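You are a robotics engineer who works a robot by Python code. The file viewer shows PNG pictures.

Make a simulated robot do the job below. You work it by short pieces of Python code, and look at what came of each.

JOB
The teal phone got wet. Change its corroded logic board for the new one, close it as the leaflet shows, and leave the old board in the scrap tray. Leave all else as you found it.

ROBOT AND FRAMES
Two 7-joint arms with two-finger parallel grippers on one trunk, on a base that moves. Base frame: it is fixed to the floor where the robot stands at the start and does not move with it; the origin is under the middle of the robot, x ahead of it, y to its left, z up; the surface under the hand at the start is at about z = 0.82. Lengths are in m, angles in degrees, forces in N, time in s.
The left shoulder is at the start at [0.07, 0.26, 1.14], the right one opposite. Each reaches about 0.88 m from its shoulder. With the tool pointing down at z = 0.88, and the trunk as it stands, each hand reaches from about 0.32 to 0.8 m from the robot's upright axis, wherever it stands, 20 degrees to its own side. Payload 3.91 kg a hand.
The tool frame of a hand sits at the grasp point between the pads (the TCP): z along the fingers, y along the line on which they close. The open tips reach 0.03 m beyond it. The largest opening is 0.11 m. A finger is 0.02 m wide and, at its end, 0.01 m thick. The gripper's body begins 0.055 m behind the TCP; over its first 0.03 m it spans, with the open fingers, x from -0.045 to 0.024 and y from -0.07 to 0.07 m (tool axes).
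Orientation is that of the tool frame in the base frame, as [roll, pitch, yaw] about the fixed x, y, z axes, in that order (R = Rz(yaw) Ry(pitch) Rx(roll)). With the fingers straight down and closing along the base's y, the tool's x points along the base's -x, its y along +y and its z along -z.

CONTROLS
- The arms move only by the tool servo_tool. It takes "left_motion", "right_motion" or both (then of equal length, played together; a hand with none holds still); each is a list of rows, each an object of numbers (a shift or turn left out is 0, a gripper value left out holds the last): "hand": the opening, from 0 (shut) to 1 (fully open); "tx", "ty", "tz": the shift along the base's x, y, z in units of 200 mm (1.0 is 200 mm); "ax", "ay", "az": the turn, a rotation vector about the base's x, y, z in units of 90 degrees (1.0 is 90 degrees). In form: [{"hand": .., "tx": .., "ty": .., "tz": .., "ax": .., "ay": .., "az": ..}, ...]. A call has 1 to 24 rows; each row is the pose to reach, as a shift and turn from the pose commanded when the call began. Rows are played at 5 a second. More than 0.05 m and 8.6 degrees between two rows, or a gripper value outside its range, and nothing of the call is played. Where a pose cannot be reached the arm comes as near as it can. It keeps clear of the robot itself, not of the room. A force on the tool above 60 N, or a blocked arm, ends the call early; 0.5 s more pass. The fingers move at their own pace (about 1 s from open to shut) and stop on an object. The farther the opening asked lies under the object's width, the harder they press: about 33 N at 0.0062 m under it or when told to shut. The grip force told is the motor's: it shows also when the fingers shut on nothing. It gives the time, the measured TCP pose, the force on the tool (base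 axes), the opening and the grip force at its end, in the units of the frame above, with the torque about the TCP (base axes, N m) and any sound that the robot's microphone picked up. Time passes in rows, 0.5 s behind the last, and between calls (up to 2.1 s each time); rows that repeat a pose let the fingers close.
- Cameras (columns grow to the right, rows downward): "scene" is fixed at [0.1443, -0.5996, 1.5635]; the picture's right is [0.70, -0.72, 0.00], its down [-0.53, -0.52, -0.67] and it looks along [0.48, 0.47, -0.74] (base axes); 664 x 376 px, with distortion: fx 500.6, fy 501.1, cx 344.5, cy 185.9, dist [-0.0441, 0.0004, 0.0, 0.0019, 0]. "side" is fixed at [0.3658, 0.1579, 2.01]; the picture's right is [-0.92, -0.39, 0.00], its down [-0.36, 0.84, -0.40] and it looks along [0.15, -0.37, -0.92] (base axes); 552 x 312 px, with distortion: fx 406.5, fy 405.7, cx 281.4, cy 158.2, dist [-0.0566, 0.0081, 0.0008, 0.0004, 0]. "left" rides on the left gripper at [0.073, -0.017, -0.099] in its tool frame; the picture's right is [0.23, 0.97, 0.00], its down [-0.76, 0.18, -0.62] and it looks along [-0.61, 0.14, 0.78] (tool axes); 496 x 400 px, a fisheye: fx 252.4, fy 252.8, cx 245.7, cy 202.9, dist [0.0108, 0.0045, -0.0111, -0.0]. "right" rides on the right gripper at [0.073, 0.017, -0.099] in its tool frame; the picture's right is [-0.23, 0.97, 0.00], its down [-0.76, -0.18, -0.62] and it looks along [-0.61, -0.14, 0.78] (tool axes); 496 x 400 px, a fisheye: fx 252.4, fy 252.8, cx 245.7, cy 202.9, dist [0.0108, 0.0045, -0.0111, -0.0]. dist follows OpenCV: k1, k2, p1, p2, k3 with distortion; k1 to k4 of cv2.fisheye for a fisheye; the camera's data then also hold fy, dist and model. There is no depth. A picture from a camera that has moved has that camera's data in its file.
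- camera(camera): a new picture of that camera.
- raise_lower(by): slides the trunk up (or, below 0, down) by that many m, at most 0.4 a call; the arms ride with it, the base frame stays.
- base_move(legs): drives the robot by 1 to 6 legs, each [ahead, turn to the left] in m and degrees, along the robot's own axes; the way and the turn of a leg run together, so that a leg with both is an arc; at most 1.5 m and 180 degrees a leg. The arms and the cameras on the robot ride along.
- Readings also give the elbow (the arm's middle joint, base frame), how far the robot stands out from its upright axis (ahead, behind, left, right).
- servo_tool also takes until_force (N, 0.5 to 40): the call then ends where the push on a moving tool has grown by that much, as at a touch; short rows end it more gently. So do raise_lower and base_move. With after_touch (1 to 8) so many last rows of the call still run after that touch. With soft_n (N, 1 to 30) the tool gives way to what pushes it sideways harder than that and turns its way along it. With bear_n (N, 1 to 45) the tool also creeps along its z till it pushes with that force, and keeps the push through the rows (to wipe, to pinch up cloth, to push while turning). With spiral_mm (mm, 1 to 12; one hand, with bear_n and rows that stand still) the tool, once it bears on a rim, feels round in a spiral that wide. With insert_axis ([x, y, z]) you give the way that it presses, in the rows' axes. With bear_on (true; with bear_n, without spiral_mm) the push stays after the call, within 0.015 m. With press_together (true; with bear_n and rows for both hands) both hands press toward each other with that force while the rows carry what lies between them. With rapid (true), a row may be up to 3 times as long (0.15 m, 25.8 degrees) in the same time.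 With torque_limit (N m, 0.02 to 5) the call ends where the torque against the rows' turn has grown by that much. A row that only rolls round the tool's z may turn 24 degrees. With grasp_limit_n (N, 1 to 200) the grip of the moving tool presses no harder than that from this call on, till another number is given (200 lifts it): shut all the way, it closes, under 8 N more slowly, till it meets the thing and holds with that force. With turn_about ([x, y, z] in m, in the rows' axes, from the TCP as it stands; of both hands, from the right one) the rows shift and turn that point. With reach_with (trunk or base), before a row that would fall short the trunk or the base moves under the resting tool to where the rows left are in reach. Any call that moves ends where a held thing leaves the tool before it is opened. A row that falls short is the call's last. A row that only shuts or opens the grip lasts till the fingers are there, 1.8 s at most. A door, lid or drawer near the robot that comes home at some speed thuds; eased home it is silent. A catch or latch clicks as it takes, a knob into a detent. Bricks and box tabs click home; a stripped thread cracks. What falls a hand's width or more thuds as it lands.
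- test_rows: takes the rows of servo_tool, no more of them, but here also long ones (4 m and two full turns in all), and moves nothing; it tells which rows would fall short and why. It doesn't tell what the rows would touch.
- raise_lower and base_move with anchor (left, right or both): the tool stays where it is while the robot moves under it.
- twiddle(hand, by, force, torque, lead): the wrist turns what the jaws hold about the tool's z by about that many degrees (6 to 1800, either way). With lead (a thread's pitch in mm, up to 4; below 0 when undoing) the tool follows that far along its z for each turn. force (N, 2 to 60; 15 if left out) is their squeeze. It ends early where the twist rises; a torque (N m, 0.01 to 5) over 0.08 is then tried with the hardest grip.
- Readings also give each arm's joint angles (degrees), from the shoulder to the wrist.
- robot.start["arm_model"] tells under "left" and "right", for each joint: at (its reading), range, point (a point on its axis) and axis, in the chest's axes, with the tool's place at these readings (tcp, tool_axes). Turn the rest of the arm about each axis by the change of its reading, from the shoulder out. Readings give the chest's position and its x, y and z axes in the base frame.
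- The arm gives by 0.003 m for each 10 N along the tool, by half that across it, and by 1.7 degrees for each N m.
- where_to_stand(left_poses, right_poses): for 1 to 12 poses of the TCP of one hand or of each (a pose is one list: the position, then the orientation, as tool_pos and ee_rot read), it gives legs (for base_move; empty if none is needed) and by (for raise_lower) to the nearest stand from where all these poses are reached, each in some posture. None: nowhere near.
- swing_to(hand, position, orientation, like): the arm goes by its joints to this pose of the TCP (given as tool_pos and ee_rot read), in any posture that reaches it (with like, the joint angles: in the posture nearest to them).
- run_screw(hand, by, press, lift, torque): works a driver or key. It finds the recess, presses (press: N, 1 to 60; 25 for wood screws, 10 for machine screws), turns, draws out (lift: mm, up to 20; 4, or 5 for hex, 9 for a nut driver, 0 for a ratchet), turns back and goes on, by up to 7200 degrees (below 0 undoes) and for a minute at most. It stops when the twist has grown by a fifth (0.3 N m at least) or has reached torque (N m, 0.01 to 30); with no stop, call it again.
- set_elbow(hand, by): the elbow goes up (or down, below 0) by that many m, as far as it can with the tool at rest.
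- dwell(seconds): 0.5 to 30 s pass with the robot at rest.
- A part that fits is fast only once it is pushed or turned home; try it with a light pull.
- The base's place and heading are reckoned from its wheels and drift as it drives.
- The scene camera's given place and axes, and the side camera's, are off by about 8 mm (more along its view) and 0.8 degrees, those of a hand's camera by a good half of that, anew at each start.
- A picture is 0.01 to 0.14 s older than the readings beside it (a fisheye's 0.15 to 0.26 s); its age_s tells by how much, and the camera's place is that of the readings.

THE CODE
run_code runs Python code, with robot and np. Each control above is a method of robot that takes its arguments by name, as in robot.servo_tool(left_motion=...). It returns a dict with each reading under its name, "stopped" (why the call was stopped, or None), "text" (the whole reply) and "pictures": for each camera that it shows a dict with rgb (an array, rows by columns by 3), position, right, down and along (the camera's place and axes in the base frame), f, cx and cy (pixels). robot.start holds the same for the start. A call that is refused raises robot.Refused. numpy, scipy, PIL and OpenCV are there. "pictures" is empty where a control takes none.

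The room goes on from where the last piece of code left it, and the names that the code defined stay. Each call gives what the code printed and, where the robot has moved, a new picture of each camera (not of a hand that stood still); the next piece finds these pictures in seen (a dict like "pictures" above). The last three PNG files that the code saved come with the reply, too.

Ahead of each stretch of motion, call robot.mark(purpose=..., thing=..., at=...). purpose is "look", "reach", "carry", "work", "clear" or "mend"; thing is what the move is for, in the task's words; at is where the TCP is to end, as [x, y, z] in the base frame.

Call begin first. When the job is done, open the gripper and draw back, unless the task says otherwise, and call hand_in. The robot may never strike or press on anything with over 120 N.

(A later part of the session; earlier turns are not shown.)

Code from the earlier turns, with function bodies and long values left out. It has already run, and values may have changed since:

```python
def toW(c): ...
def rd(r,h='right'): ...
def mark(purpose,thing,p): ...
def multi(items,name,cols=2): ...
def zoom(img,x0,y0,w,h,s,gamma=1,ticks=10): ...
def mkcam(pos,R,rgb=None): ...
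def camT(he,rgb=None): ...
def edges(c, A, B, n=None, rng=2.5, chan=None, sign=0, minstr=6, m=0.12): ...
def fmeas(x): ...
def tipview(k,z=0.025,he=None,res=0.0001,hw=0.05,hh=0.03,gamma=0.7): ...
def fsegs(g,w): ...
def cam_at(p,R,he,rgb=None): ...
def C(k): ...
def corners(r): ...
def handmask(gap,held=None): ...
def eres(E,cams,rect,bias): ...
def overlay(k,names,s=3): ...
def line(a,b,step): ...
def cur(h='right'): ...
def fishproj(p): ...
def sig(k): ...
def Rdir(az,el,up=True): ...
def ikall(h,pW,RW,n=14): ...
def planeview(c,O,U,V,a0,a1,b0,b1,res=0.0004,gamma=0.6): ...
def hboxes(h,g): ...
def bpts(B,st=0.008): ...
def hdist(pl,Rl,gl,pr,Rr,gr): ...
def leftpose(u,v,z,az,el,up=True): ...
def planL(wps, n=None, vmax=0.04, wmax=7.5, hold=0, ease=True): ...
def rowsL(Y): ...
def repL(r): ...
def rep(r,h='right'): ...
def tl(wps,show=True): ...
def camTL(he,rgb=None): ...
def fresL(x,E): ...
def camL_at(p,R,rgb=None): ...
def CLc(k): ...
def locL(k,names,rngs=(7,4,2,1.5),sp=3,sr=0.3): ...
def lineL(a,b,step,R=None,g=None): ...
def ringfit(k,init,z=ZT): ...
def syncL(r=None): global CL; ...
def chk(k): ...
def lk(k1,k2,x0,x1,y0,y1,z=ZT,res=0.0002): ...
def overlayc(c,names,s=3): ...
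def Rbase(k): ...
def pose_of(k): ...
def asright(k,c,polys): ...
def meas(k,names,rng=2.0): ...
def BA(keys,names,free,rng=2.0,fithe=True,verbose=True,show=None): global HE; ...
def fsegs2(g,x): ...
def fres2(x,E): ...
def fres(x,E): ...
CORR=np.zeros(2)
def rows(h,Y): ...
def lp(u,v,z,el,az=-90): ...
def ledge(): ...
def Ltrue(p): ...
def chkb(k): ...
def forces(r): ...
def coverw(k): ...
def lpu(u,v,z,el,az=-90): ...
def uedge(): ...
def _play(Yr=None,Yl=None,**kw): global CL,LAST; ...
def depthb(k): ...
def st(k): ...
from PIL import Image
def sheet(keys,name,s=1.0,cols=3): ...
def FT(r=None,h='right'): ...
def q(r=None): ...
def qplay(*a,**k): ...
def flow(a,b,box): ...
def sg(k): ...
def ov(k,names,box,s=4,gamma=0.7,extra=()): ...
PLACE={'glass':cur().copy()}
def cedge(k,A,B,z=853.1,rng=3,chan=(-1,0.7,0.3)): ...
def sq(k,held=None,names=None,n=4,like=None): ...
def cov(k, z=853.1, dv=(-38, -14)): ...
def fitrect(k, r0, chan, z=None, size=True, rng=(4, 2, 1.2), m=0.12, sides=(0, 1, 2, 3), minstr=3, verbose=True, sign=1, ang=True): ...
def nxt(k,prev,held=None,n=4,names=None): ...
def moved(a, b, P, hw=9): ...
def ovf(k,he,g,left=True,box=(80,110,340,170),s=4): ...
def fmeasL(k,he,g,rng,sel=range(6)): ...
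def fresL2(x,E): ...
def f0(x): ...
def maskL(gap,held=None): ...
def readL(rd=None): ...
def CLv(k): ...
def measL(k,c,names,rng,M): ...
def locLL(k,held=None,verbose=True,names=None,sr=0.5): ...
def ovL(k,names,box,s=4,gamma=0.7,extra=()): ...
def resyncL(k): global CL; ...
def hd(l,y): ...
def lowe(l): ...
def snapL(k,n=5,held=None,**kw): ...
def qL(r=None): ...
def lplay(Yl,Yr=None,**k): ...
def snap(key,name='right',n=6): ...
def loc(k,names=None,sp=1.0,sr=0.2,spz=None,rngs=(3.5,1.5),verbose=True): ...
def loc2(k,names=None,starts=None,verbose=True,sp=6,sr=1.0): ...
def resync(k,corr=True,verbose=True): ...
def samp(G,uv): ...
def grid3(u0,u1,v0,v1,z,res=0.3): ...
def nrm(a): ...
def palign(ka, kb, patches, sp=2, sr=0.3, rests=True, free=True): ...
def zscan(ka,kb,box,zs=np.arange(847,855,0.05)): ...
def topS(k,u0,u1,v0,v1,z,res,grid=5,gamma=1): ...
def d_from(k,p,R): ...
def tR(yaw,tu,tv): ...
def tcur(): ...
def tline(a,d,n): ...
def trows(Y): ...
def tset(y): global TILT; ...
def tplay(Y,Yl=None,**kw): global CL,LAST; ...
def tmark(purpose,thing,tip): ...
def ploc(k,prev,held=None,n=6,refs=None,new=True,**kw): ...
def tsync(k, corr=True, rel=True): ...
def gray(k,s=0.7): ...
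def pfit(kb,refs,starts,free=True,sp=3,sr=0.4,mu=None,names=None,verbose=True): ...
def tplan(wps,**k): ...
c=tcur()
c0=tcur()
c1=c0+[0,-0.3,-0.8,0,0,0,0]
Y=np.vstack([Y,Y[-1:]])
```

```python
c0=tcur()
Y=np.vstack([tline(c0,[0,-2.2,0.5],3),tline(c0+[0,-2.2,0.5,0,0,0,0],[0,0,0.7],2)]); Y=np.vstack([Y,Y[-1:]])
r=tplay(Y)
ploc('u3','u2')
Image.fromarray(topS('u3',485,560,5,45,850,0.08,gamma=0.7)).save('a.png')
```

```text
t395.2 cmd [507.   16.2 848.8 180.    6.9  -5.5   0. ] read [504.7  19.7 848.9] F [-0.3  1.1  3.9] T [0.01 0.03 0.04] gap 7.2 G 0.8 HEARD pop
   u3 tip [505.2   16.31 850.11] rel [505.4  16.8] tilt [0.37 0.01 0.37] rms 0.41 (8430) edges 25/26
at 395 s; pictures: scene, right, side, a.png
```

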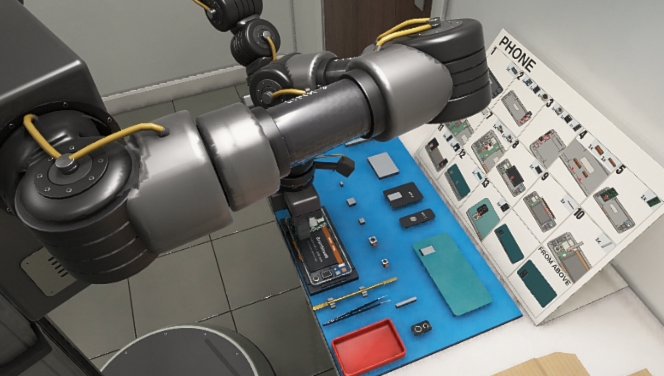

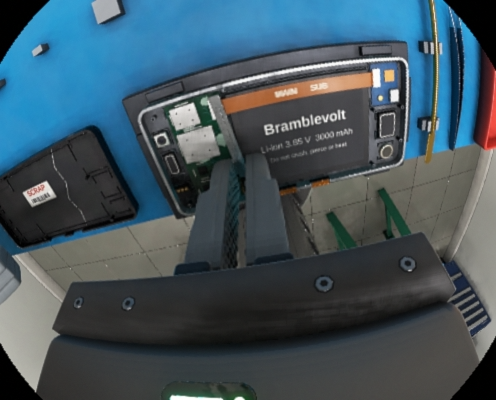

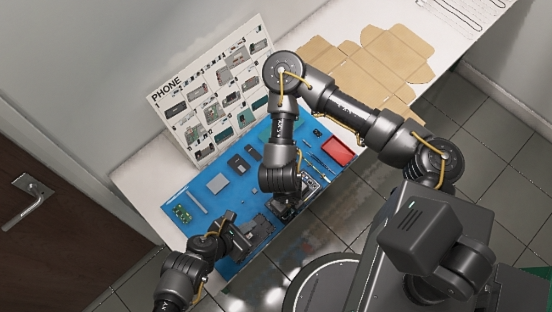

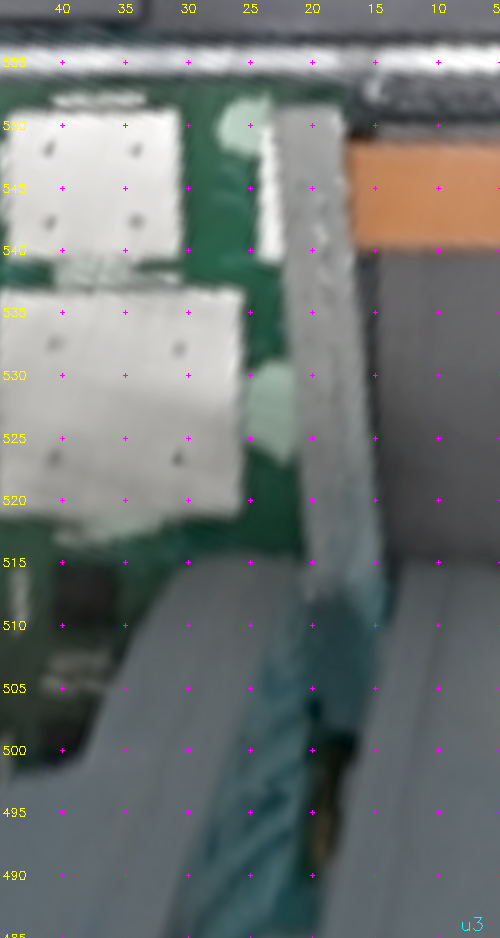

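```python
tmark('reach','connector bracket',[506,16.6,850])
c0=tcur(); c1=c0.copy(); c1[[0,1,2,3,5]]=[507.2,16.4,849.1,183.8,-0.8]
Y=tline(c0,c1-c0,4); Y=np.vstack([Y,Y[-1:]])
r=tplay(Y)
ploc('u4','u3')
Image.fromarray(np.hstack([topS(k,485,560,5,45,850.5,0.08,gamma=0.7) for k in ['u3','u4']])).save('a.png')
```

```text
t396.5 cmd [507.2  16.4 849.1 183.8   6.9  -0.8   0. ] read [505.1  17.3 849.4] F [-0.4  0.4  3. ] T [-0.01  0.04 -0.04] gap 7.0 G 0.0 
   u4 tip [506.08  17.45 850.01] rel [505.88  17.32] tilt [-0.26  0.4   0.25] rms 0.43 (8388) edges 14/15
at 396 s; pictures: scene, right, side, a.png
```

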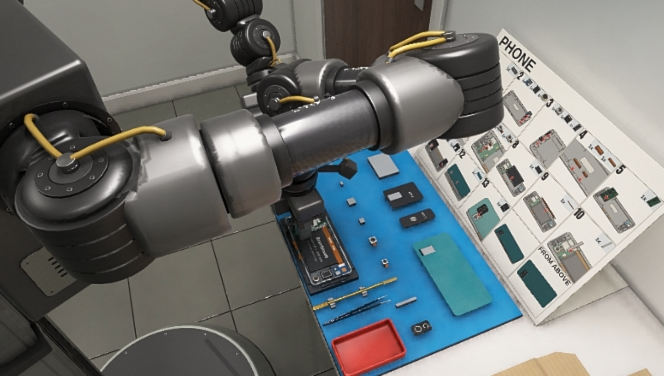

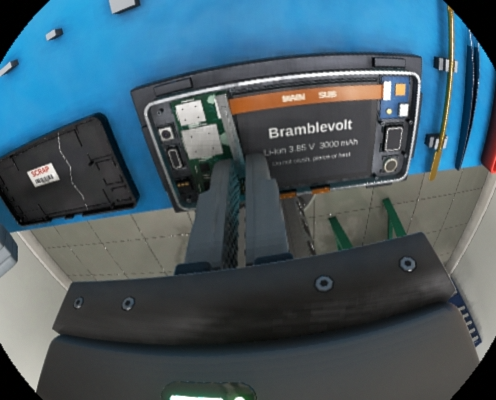

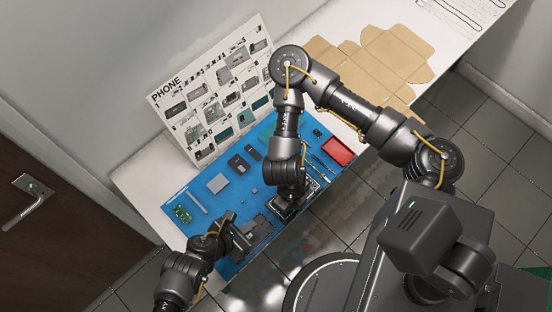

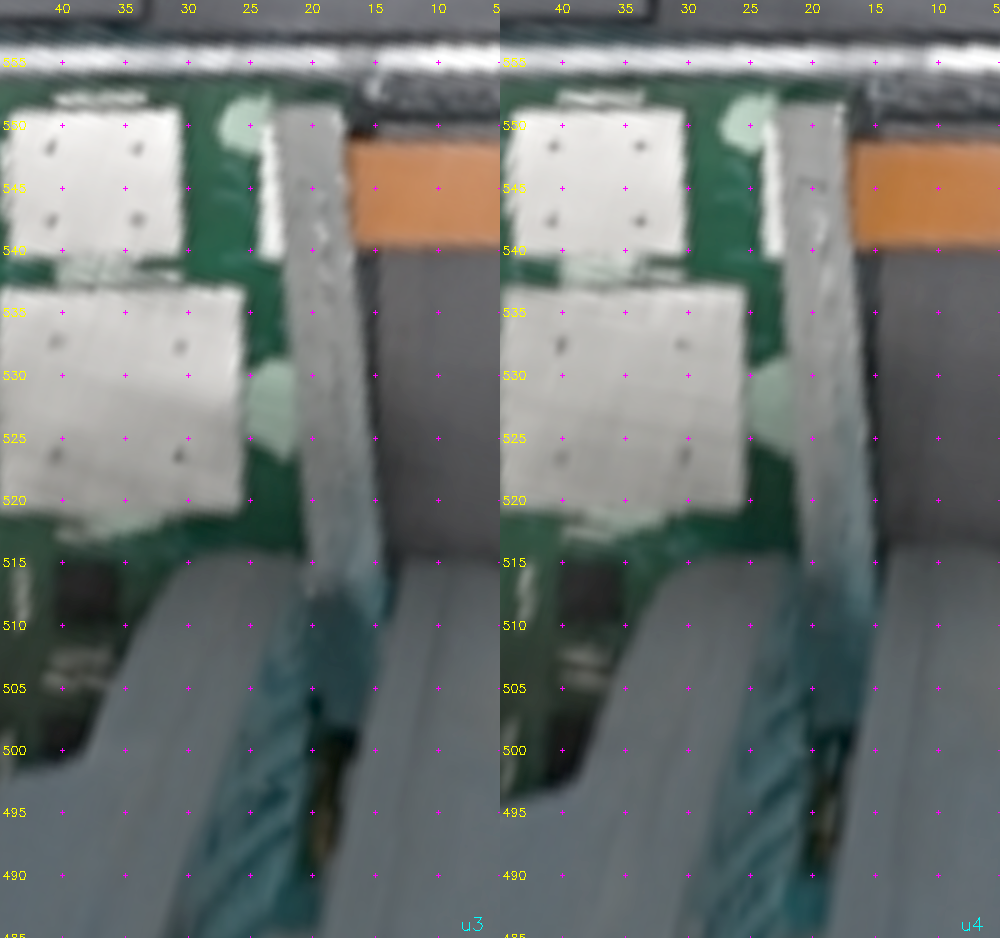

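```python
c0=tcur(); c1=c0+[0,0.5,0.3,0,0,0,0]; c1[4]=3.7
r=tplay([c1]*5,grasp_limit_n=2)
ploc('u5','u4')
Image.fromarray(np.hstack([topS(k,485,560,5,45,850.5,0.08,gamma=0.7) for k in ['u4','u5']])).save('a.png')
```

```text
t397.6 cmd [507.2  16.9 849.4 183.8   3.7  -0.8   0. ] read [506.3  18.5 850.6] F [-0.   0.3  3. ] T [ 0.03 -0.02  0.01] gap 4.4 G 0.4 HEARD snap
   u5 tip [506.33  18.67 850.4 ] rel [506.08  18.5 ] tilt [0.23 0.3  0.26] rms 0.42 (8526) edges 14/15
at 398 s; pictures: scene, side, a.png
```

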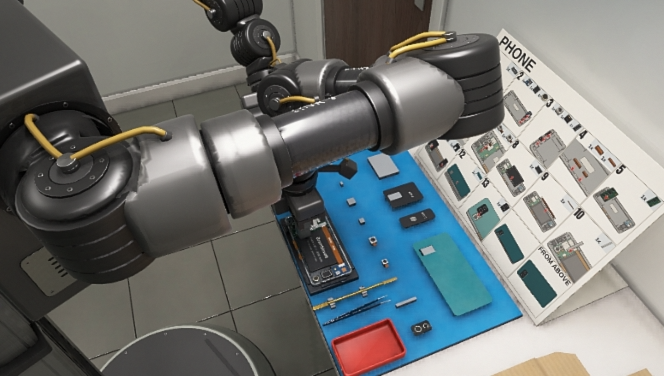

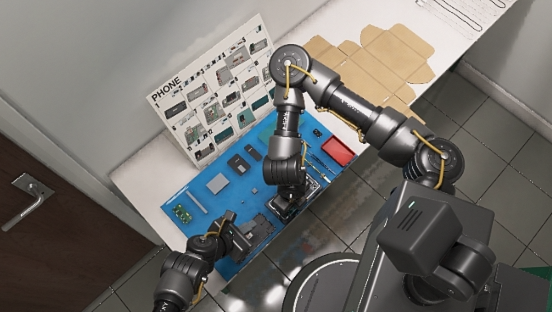

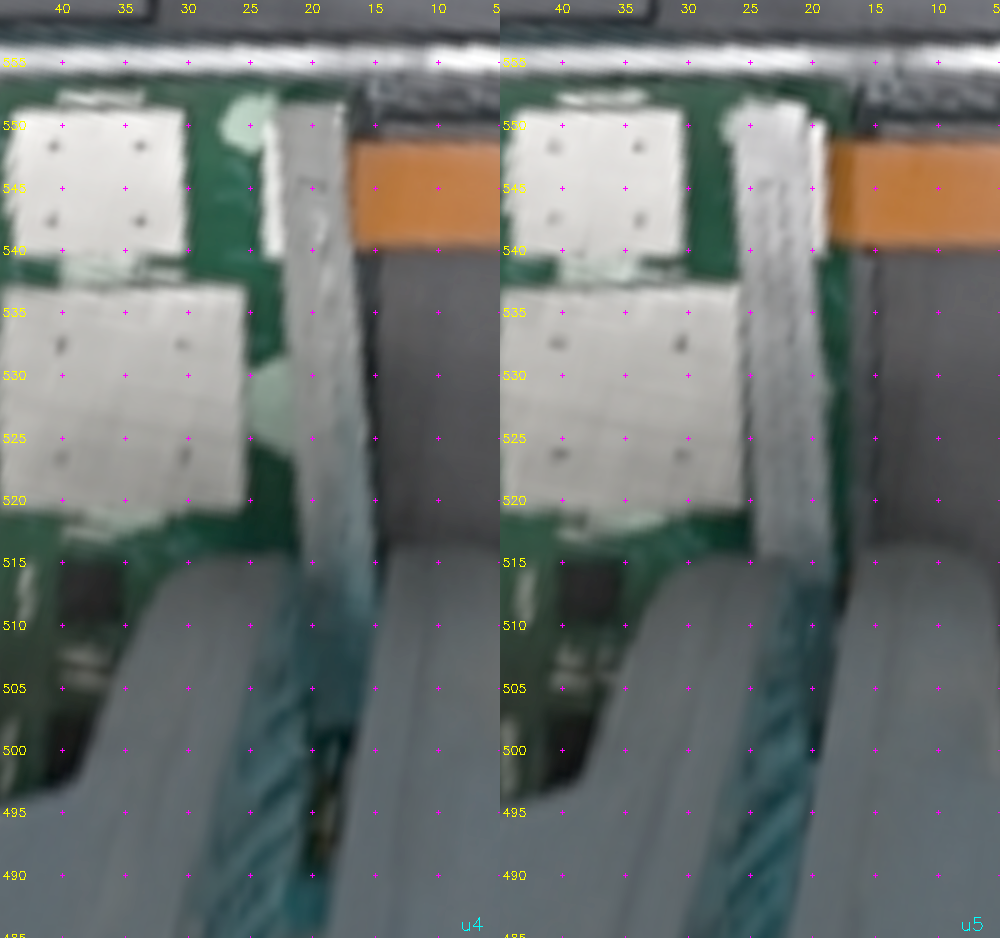

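```python
tmark('mend','connector bracket',[506.5,21.3,849.4])
tsync('u5',corr=False); c=tcur(); c[2]-=0.9; tset(c)
c0=tcur(); c1=c0+[0,0,2.0,0,0,0,0]; c2=c1.copy(); c2[4]=10
Y=np.vstack([[c1,c2],tplan([(506.5,21.0,851.3,181,10,-3.2),(506.5,21.2,848.9,181,10,-3.4)],start=c2,n=6,hold=1)])
r=tplay(Y,grasp_limit_n=200)
ploc('u6','u2')
Image.fromarray(np.hstack([topS(k,485,560,5,45,850.5,0.08,gamma=0.7) for k in ['u5','u6']])).save('a.png')
```

```text
sync [-1.12  1.6   1.  ] corr [0. 0.]
t399.7 cmd [506.5  21.2 848.9 181.   10.   -3.4   0. ] read [506.6  21.2 850.1] F [-0.   0.1  0.3] T [-0.01 -0.02 -0.01] gap 9.9 G 0.0 
   u6 tip [505.94  20.45 850.05] rel [506.    20.73] tilt [0.3  0.34 0.38] rms 0.40 (8547) edges 19/20
at 400 s; pictures: scene, right, side, a.png
```

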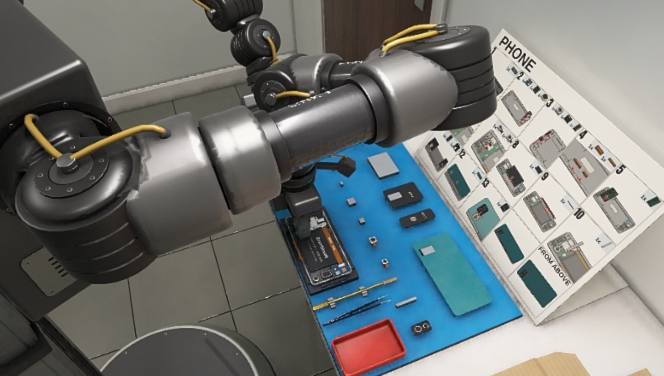

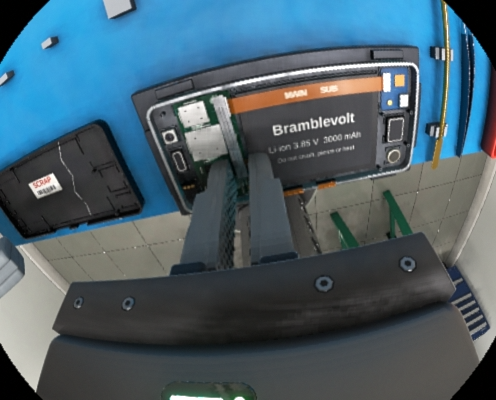

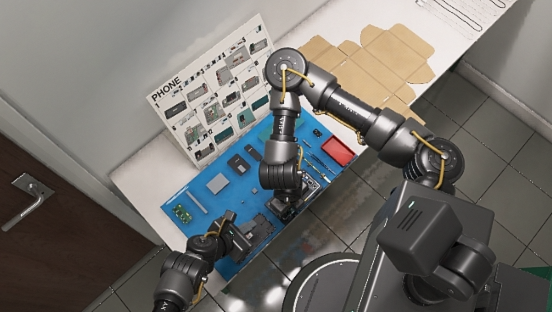

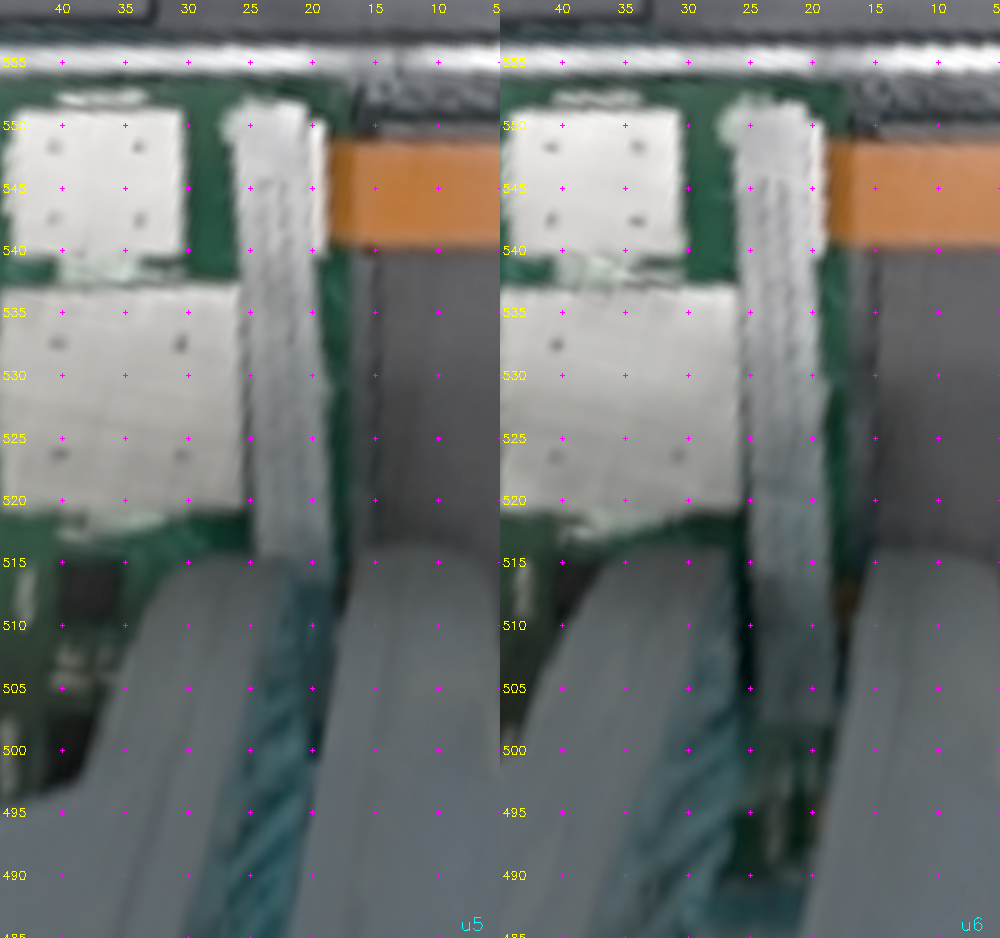

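```python
c0=tcur(); c1=c0+[0,0.3,-0.9,0,0,0,0]; c2=c1.copy(); c2[4]=6.9
Y=np.vstack([[c1,c2,c2],tline(c2,[0,3.0,0],4)]); Y=np.vstack([Y,Y[-1:]])
r=tplay(Y)
ploc('u7','u6')
Image.fromarray(np.hstack([topS(k,485,560,5,45,850.5,0.08,gamma=0.7) for k in ['u6','u7']])).save('a.png')
```

```text
t401.5 cmd [506.5  24.5 848.  181.    6.9  -3.4   0. ] read [505.7  25.1 849.7] F [-0.5 -2.9  3.4] T [-0.12  0.01  0.05] gap 8.2 G 1.0 
   u7 tip [506.03  21.25 850.09] rel [505.97  21.39] tilt [0.05 0.13 0.5 ] rms 0.40 (8581) edges 19/20
at 401 s; pictures: scene, side, a.png
```

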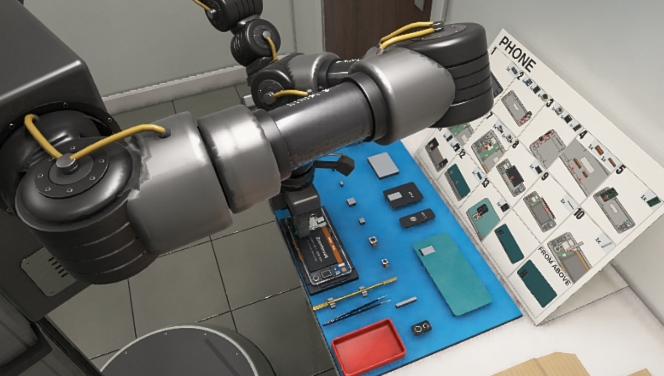

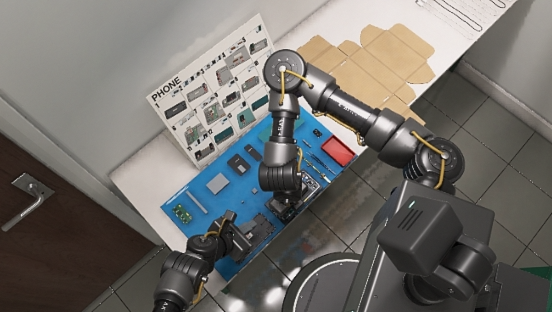

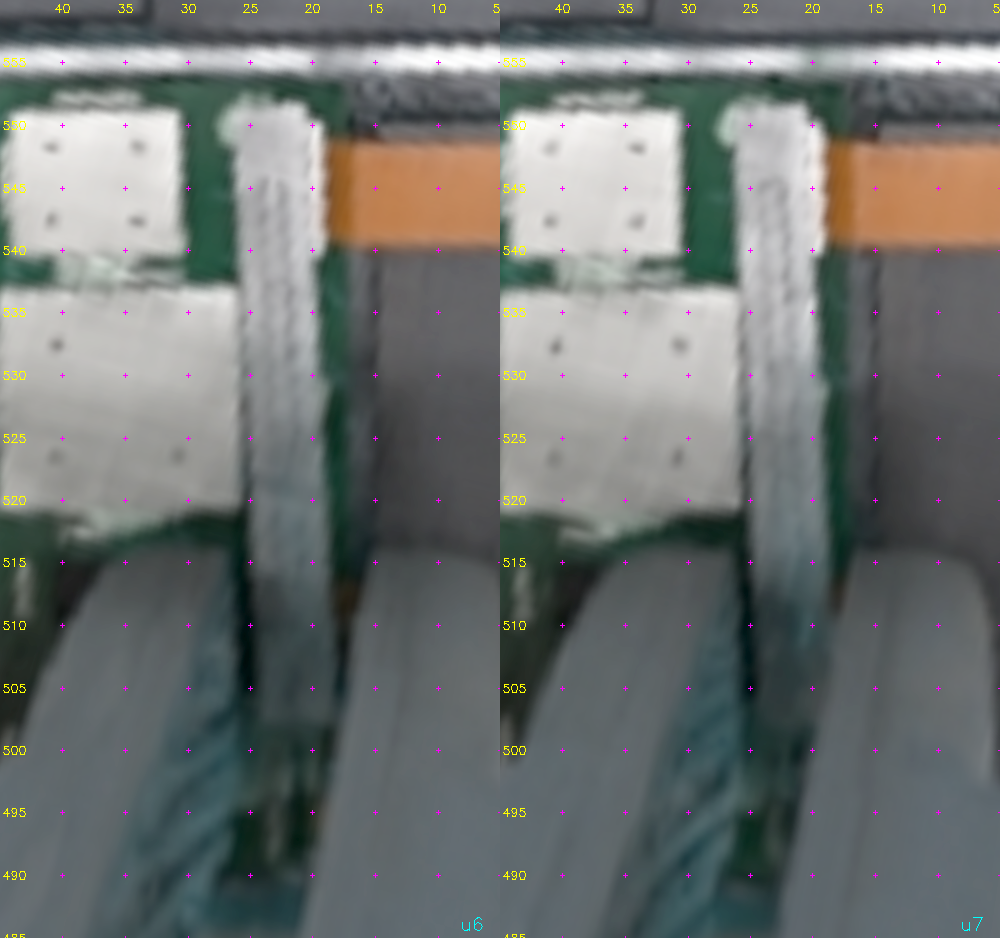

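```python
tmark('work','connector bracket',[506.5,10.5,850])
c0=tcur(); c1=c0.copy(); c1[[1,2,3,5]]=[18.3,848.2,181.5,-4.5]
Y=np.vstack([tline(c0,c1-c0,4),tline(c1,[0,-2.4,0.4],3)]); Y=np.vstack([Y,Y[-1:]])
r=tplay(Y)
ploc('u8','u7')
Image.fromarray(np.hstack([topS(k,485,560,0,45,850.5,0.08,gamma=0.7) for k in ['u7','u8']])).save('a.png')
```

```text
t403.2 cmd [506.5  15.9 848.6 181.5   6.9  -4.5   0. ] read [506.7  18.9 849.3] F [-0.1  2.8  3.4] T [ 0.08  0.04 -0.02] gap 8.5 G 2.1 HEARD pop
   u8 tip [506.18  16.91 850.16] rel [506.41  17.34] tilt [0.27 0.3  0.55] rms 0.41 (8250) edges 21/22
at 403 s; pictures: scene, right, side, a.png
```

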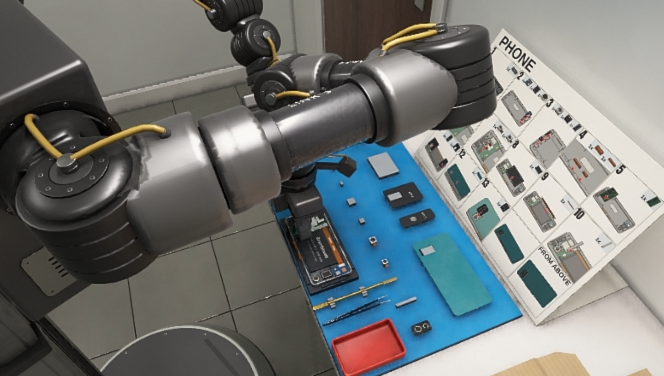

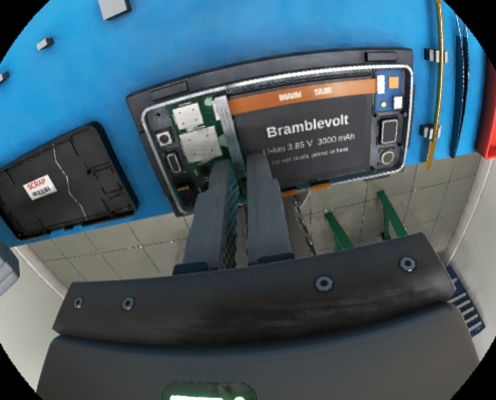

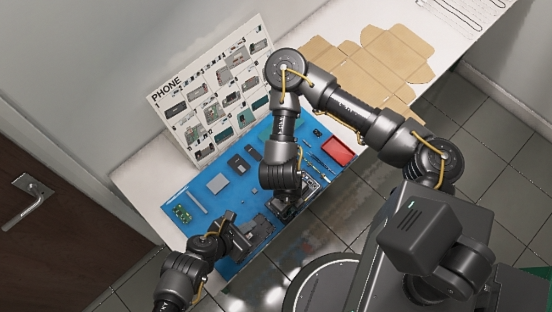

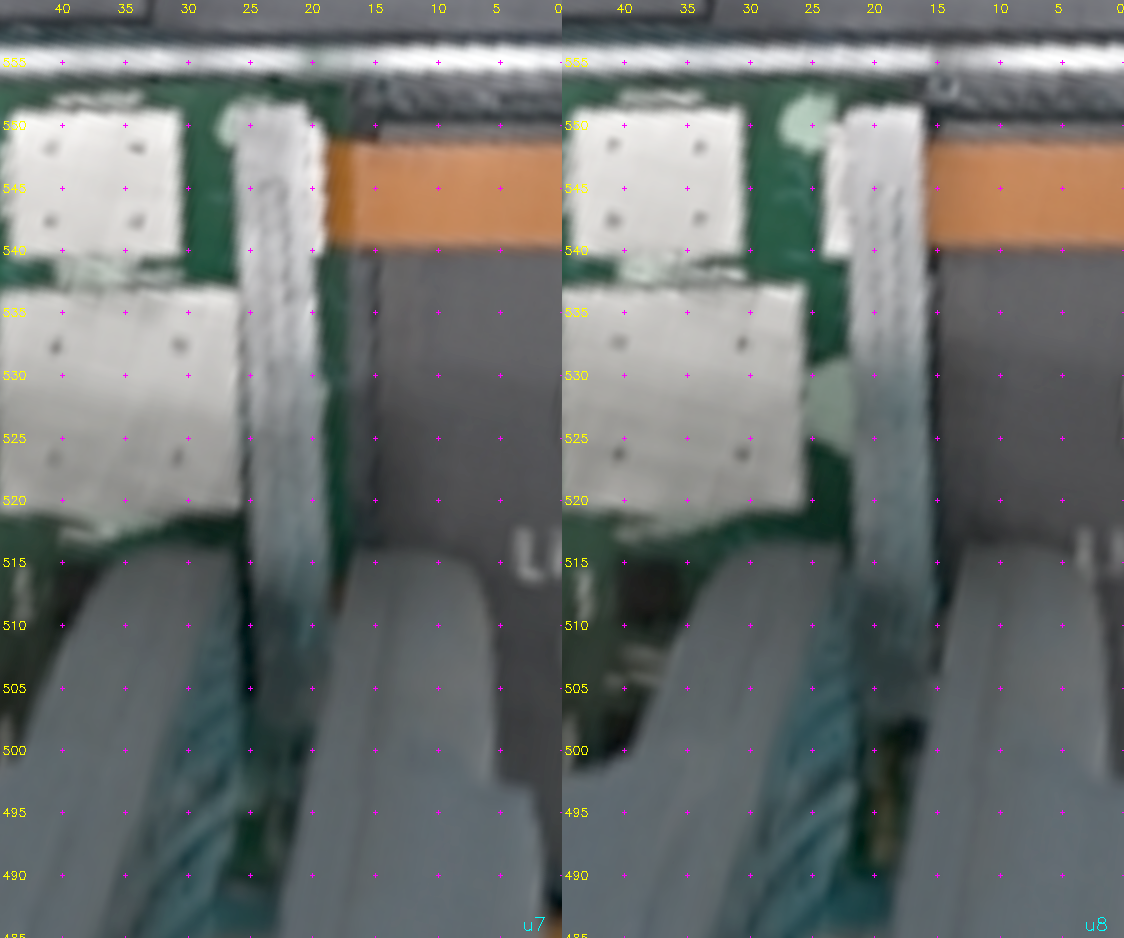

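```python
c0=tcur()
Y=tline(c0,[0,-4.0,0.9],6); Y=np.vstack([Y,Y[-1:]])
r=tplay(Y)
ploc('u9','u8')
Image.fromarray(np.hstack([topS(k,485,560,0,45,850.5,0.08,gamma=0.7) for k in ['u8','u9']])).save('a.png')
```

```text
t404.8 cmd [506.5  11.9 849.5 181.5   6.9  -4.5   0. ] read [505.6  17.  850.1] F [-0.3  5.9  2.4] T [ 0.19 -0.02  0.03] gap 8.4 G 2.7 
   u9 tip [506.5   14.46 850.72] rel [506.7   14.65] tilt [0.58 0.15 0.45] rms 0.41 (8032) edges 24/26
at 405 s; pictures: scene, side, a.png
```

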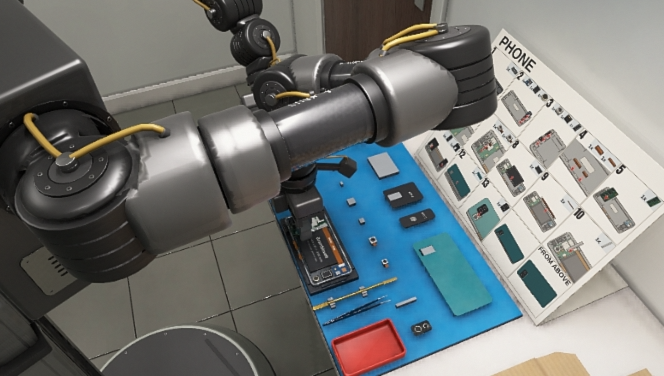

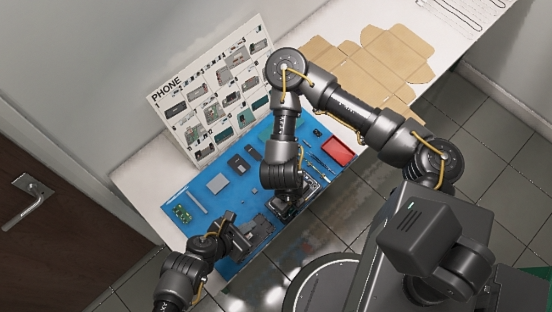

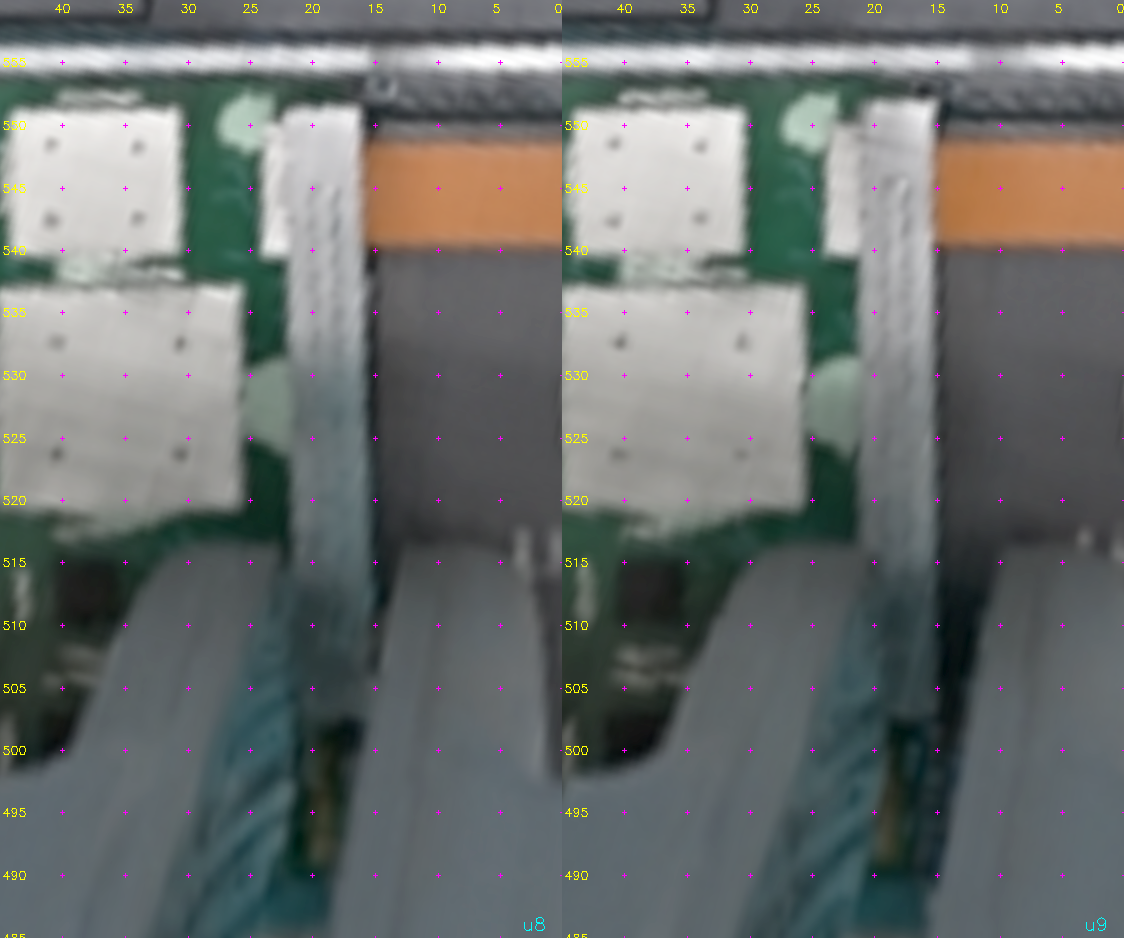

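```python
tmark('work','connector bracket',[497.3,15,850.5])
c0=tcur()
Y=tplan([(506.0,14.3,849.6),(503,14.9,849.6),(497.0,15.2,849.6)],n=10,hold=1,ease=False)
r=tplay(Y)
ploc('u10','u9')
Image.fromarray(np.hstack([topS(k,485,560,0,45,850.5,0.08,gamma=0.7) for k in ['u9','u10']])).save('a.png')
```

```text
t407.2 cmd [497.   15.2 849.6 181.5   6.9  -4.5   0. ] read [496.   17.  850.1] F [1.5 1.5 3.5] T [-0.   -0.07 -0.01] gap 7.7 G 0.2 
   u10 tip [498.23  14.45 850.6 ] rel [498.13  14.3 ] tilt [0.17 0.41 0.46] rms 0.43 (8523) edges 7/8
at 407 s; pictures: scene, right, side, a.png
```

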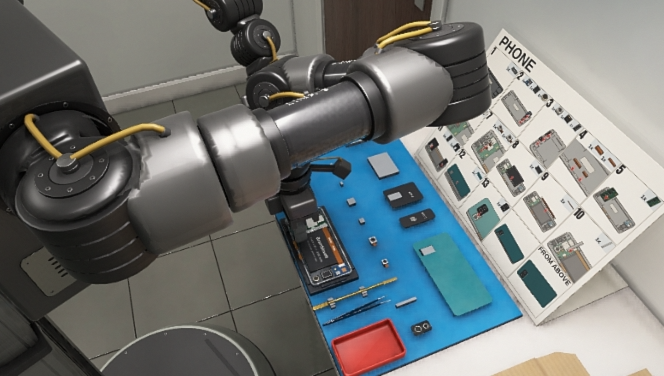

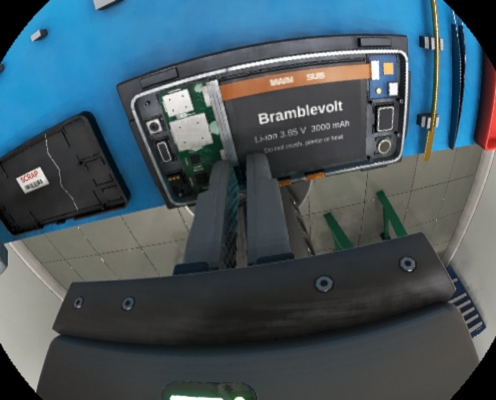

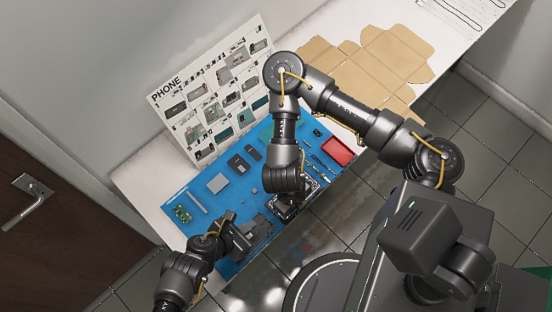

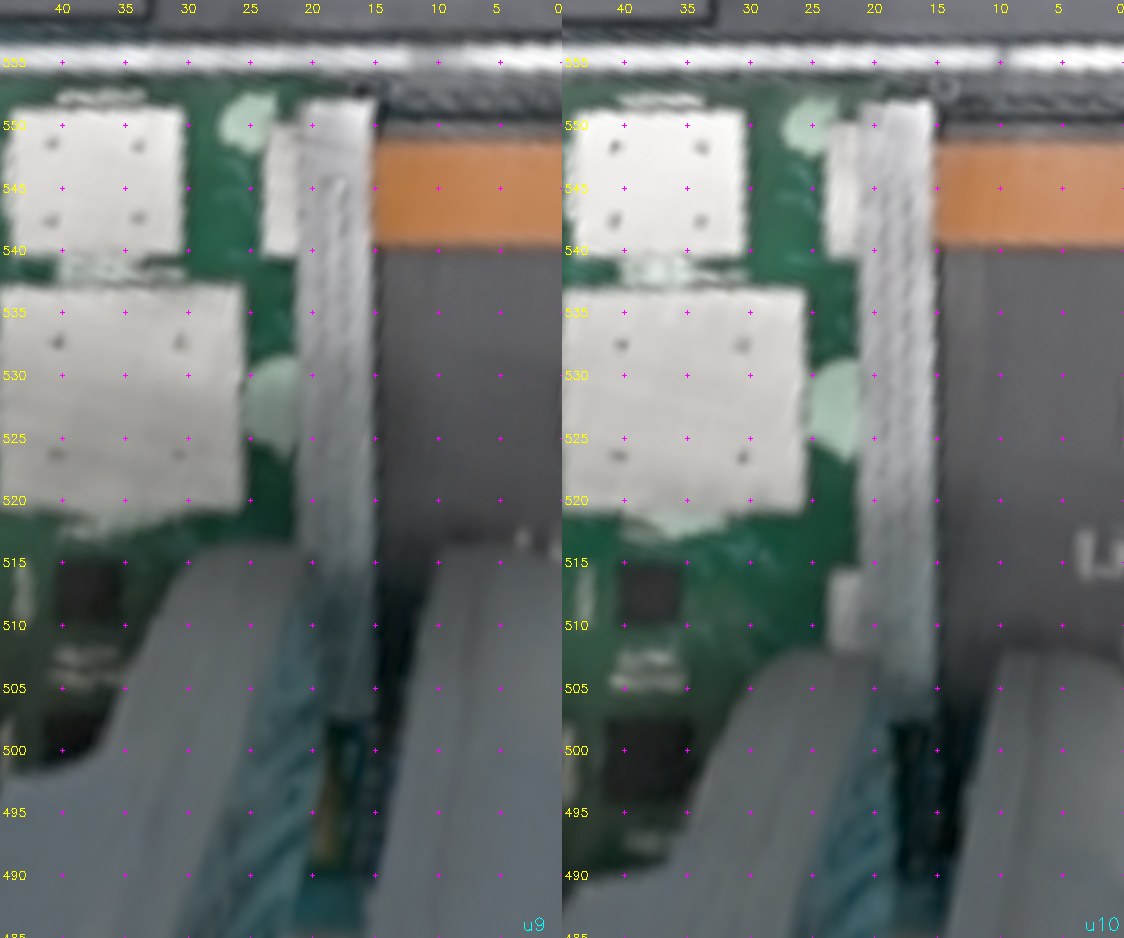

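```python
tmark('reach','connector bracket',[534.5,26.2,849])
tsync('u10',corr=False); c=tcur(); c[0]-=0.6; c[1]+=0.5; c[2]-=0.8; tset(c)
Y=tplan([(498.5,15.5,855.5,178,7,-3.5,0),(520,24,859,130,40,0,0),(534.5,26.4,857,93,70,0,0),(534.5,26.4,854,90,70,0,0)],hold=2)
print(len(Y))
r=tplay(Y)
ploc('u11','q4')
Image.fromarray(topS('u11',480,585,-10,65,850,0.1,gamma=0.7)).save('a.png')
```

```text
sync [ 1.13 -0.9   1.  ] corr [0. 0.]
17
t410.7 cmd [534.5  26.4 854.   90.   70.    0.    0. ] read [534.5  25.1 854.3] F [ 0.  -0.  -0.2] T [-0.02  0.   -0.01] gap 69.6 G 0.1 
   u11 tip [534.7   25.35 853.86] rel [534.45  25.66] tilt [-0.18  0.41  0.46] rms 0.26 (8730) edges 19/25
at 411 s; pictures: scene, right, side, a.png
```

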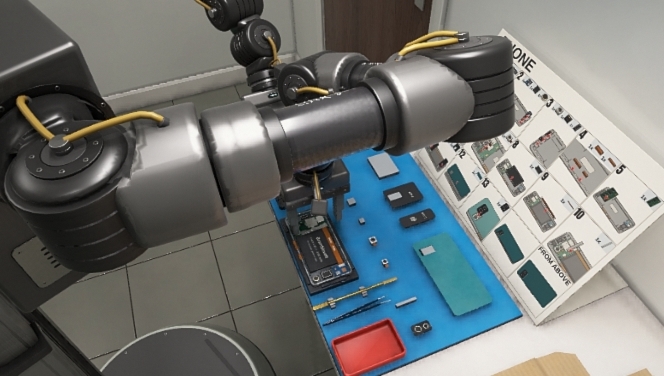

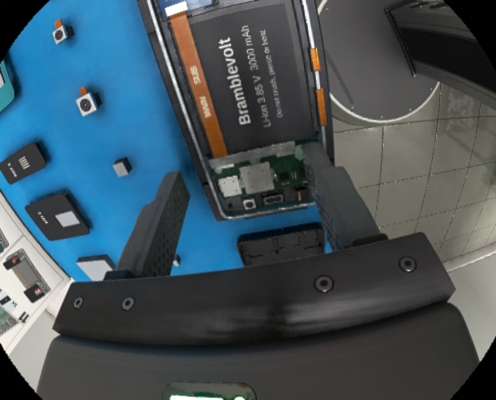

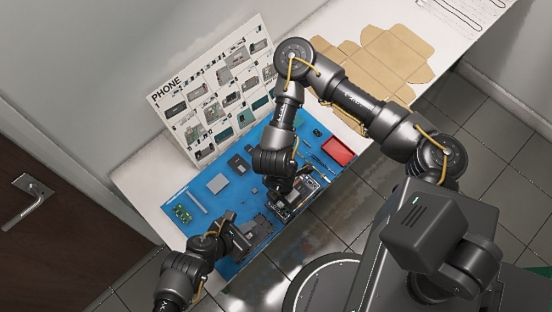

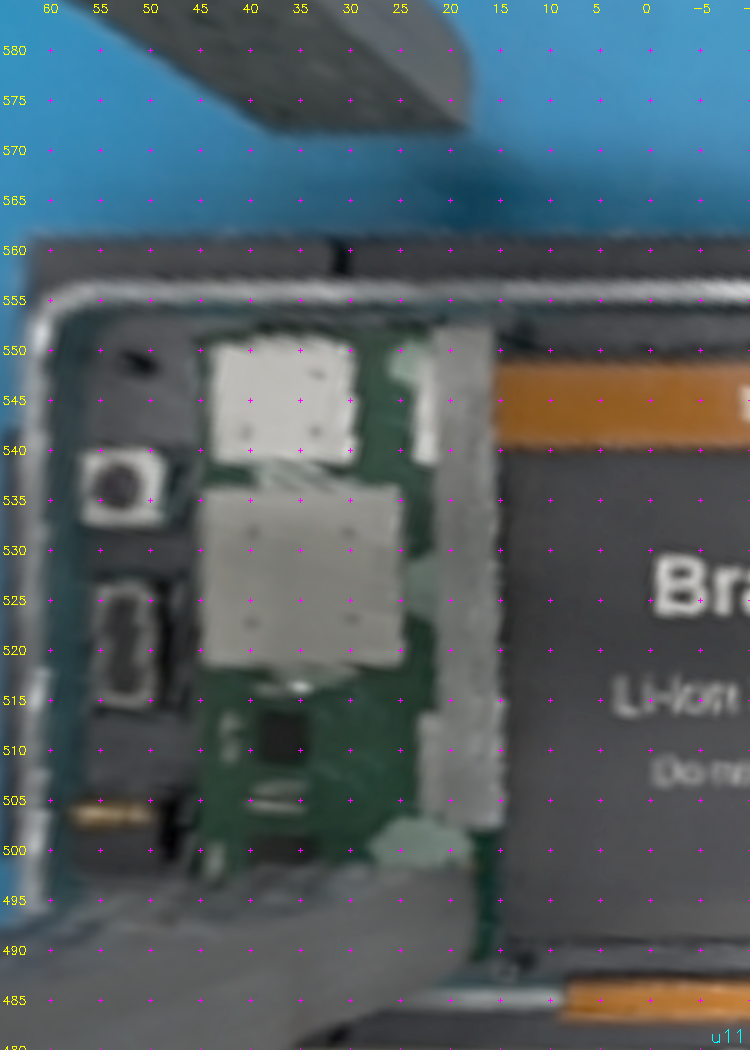

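```python
tsync('u11',corr=False); CORR[:]=[0.1,-0.3]
tmark('work','connector bracket',[539.3,14.5,850])
Y=tplan([(538.8,8,853.3),(539.3,4.2,851.0),(539.3,4.6,849.6)],n=7,hold=1)
r=tplay(Y)
ploc('u12','u11')
Image.fromarray(topS('u12',480,560,-10,45,850,0.08,gamma=0.7)).save('a.png')
```

```text
sync [-0.05 -0.74 -0.14] corr [0. 0.]
t412.4 cmd [539.3   4.6 849.6  90.   70.    0.    0. ] read [539.1   5.  850.2] F [0.4 0.5 0.2] T [-0.01  0.01 -0.04] gap 69.6 G 0.0 
   u12 tip [540.13   4.9  850.44] rel [539.09   4.76] tilt [-0.2   0.83  0.56] rms 0.29 (8470) edges 10/12
at 412 s; pictures: scene, right, side, a.png
```

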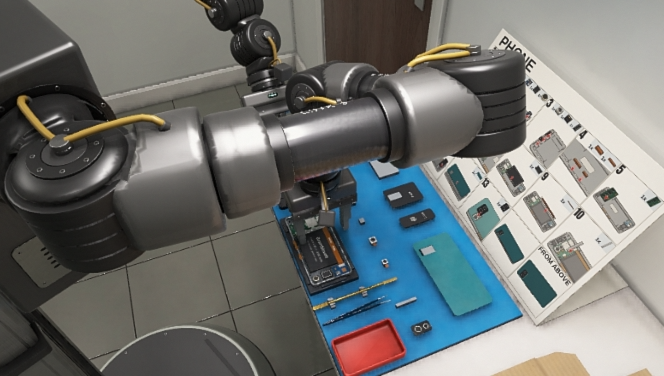

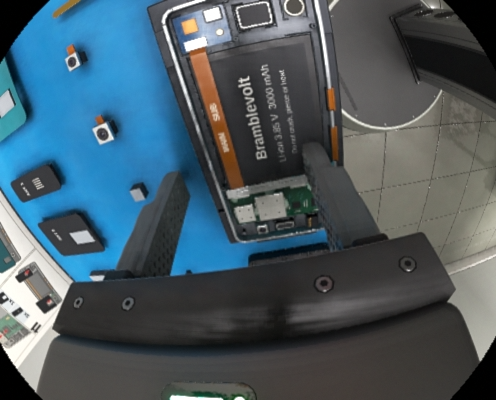

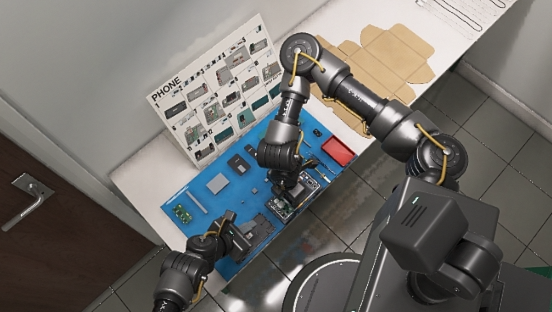

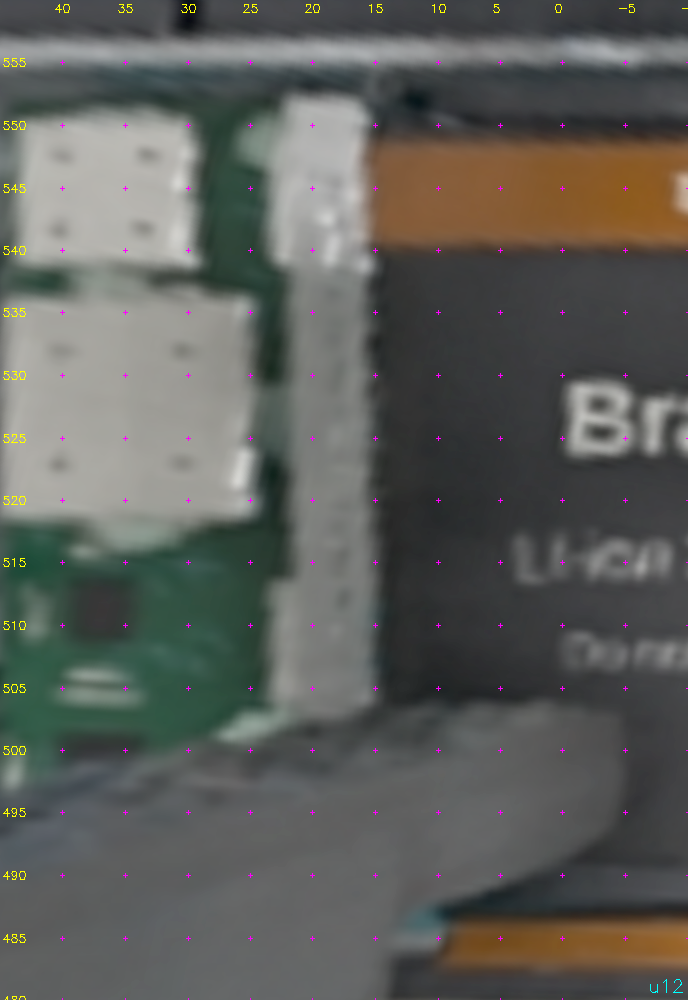

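```python
c0=tcur(); c1=c0+[0.7,0.3,-1.1,0,0,0,0]
Y=np.vstack([tline(c0,c1-c0,2),[c1],tline(c1,[0,8.5,0],8)]); Y=np.vstack([Y,Y[-1:]])
r=tplay(Y)
ploc('u13','u12')
Image.fromarray(np.hstack([topS(k,480,560,-10,45,850,0.08,gamma=0.7) for k in ['u12','u13']])).save('a.png')
```

```text
t414.9 cmd [540.   13.4 848.5  90.   70.    0.    0. ] read [537.9  13.3 850.1] F [ 0.3 -3.   3.9] T [-0.04  0.11  0.13] gap 69.6 G 0.1 
   u13 tip [538.82  10.57 849.61] rel [538.82  10.57] tilt [-0.82  1.65  0.97] rms 0.31 (8651) edges 0/0
at 415 s; pictures: scene, right, side, a.png
```

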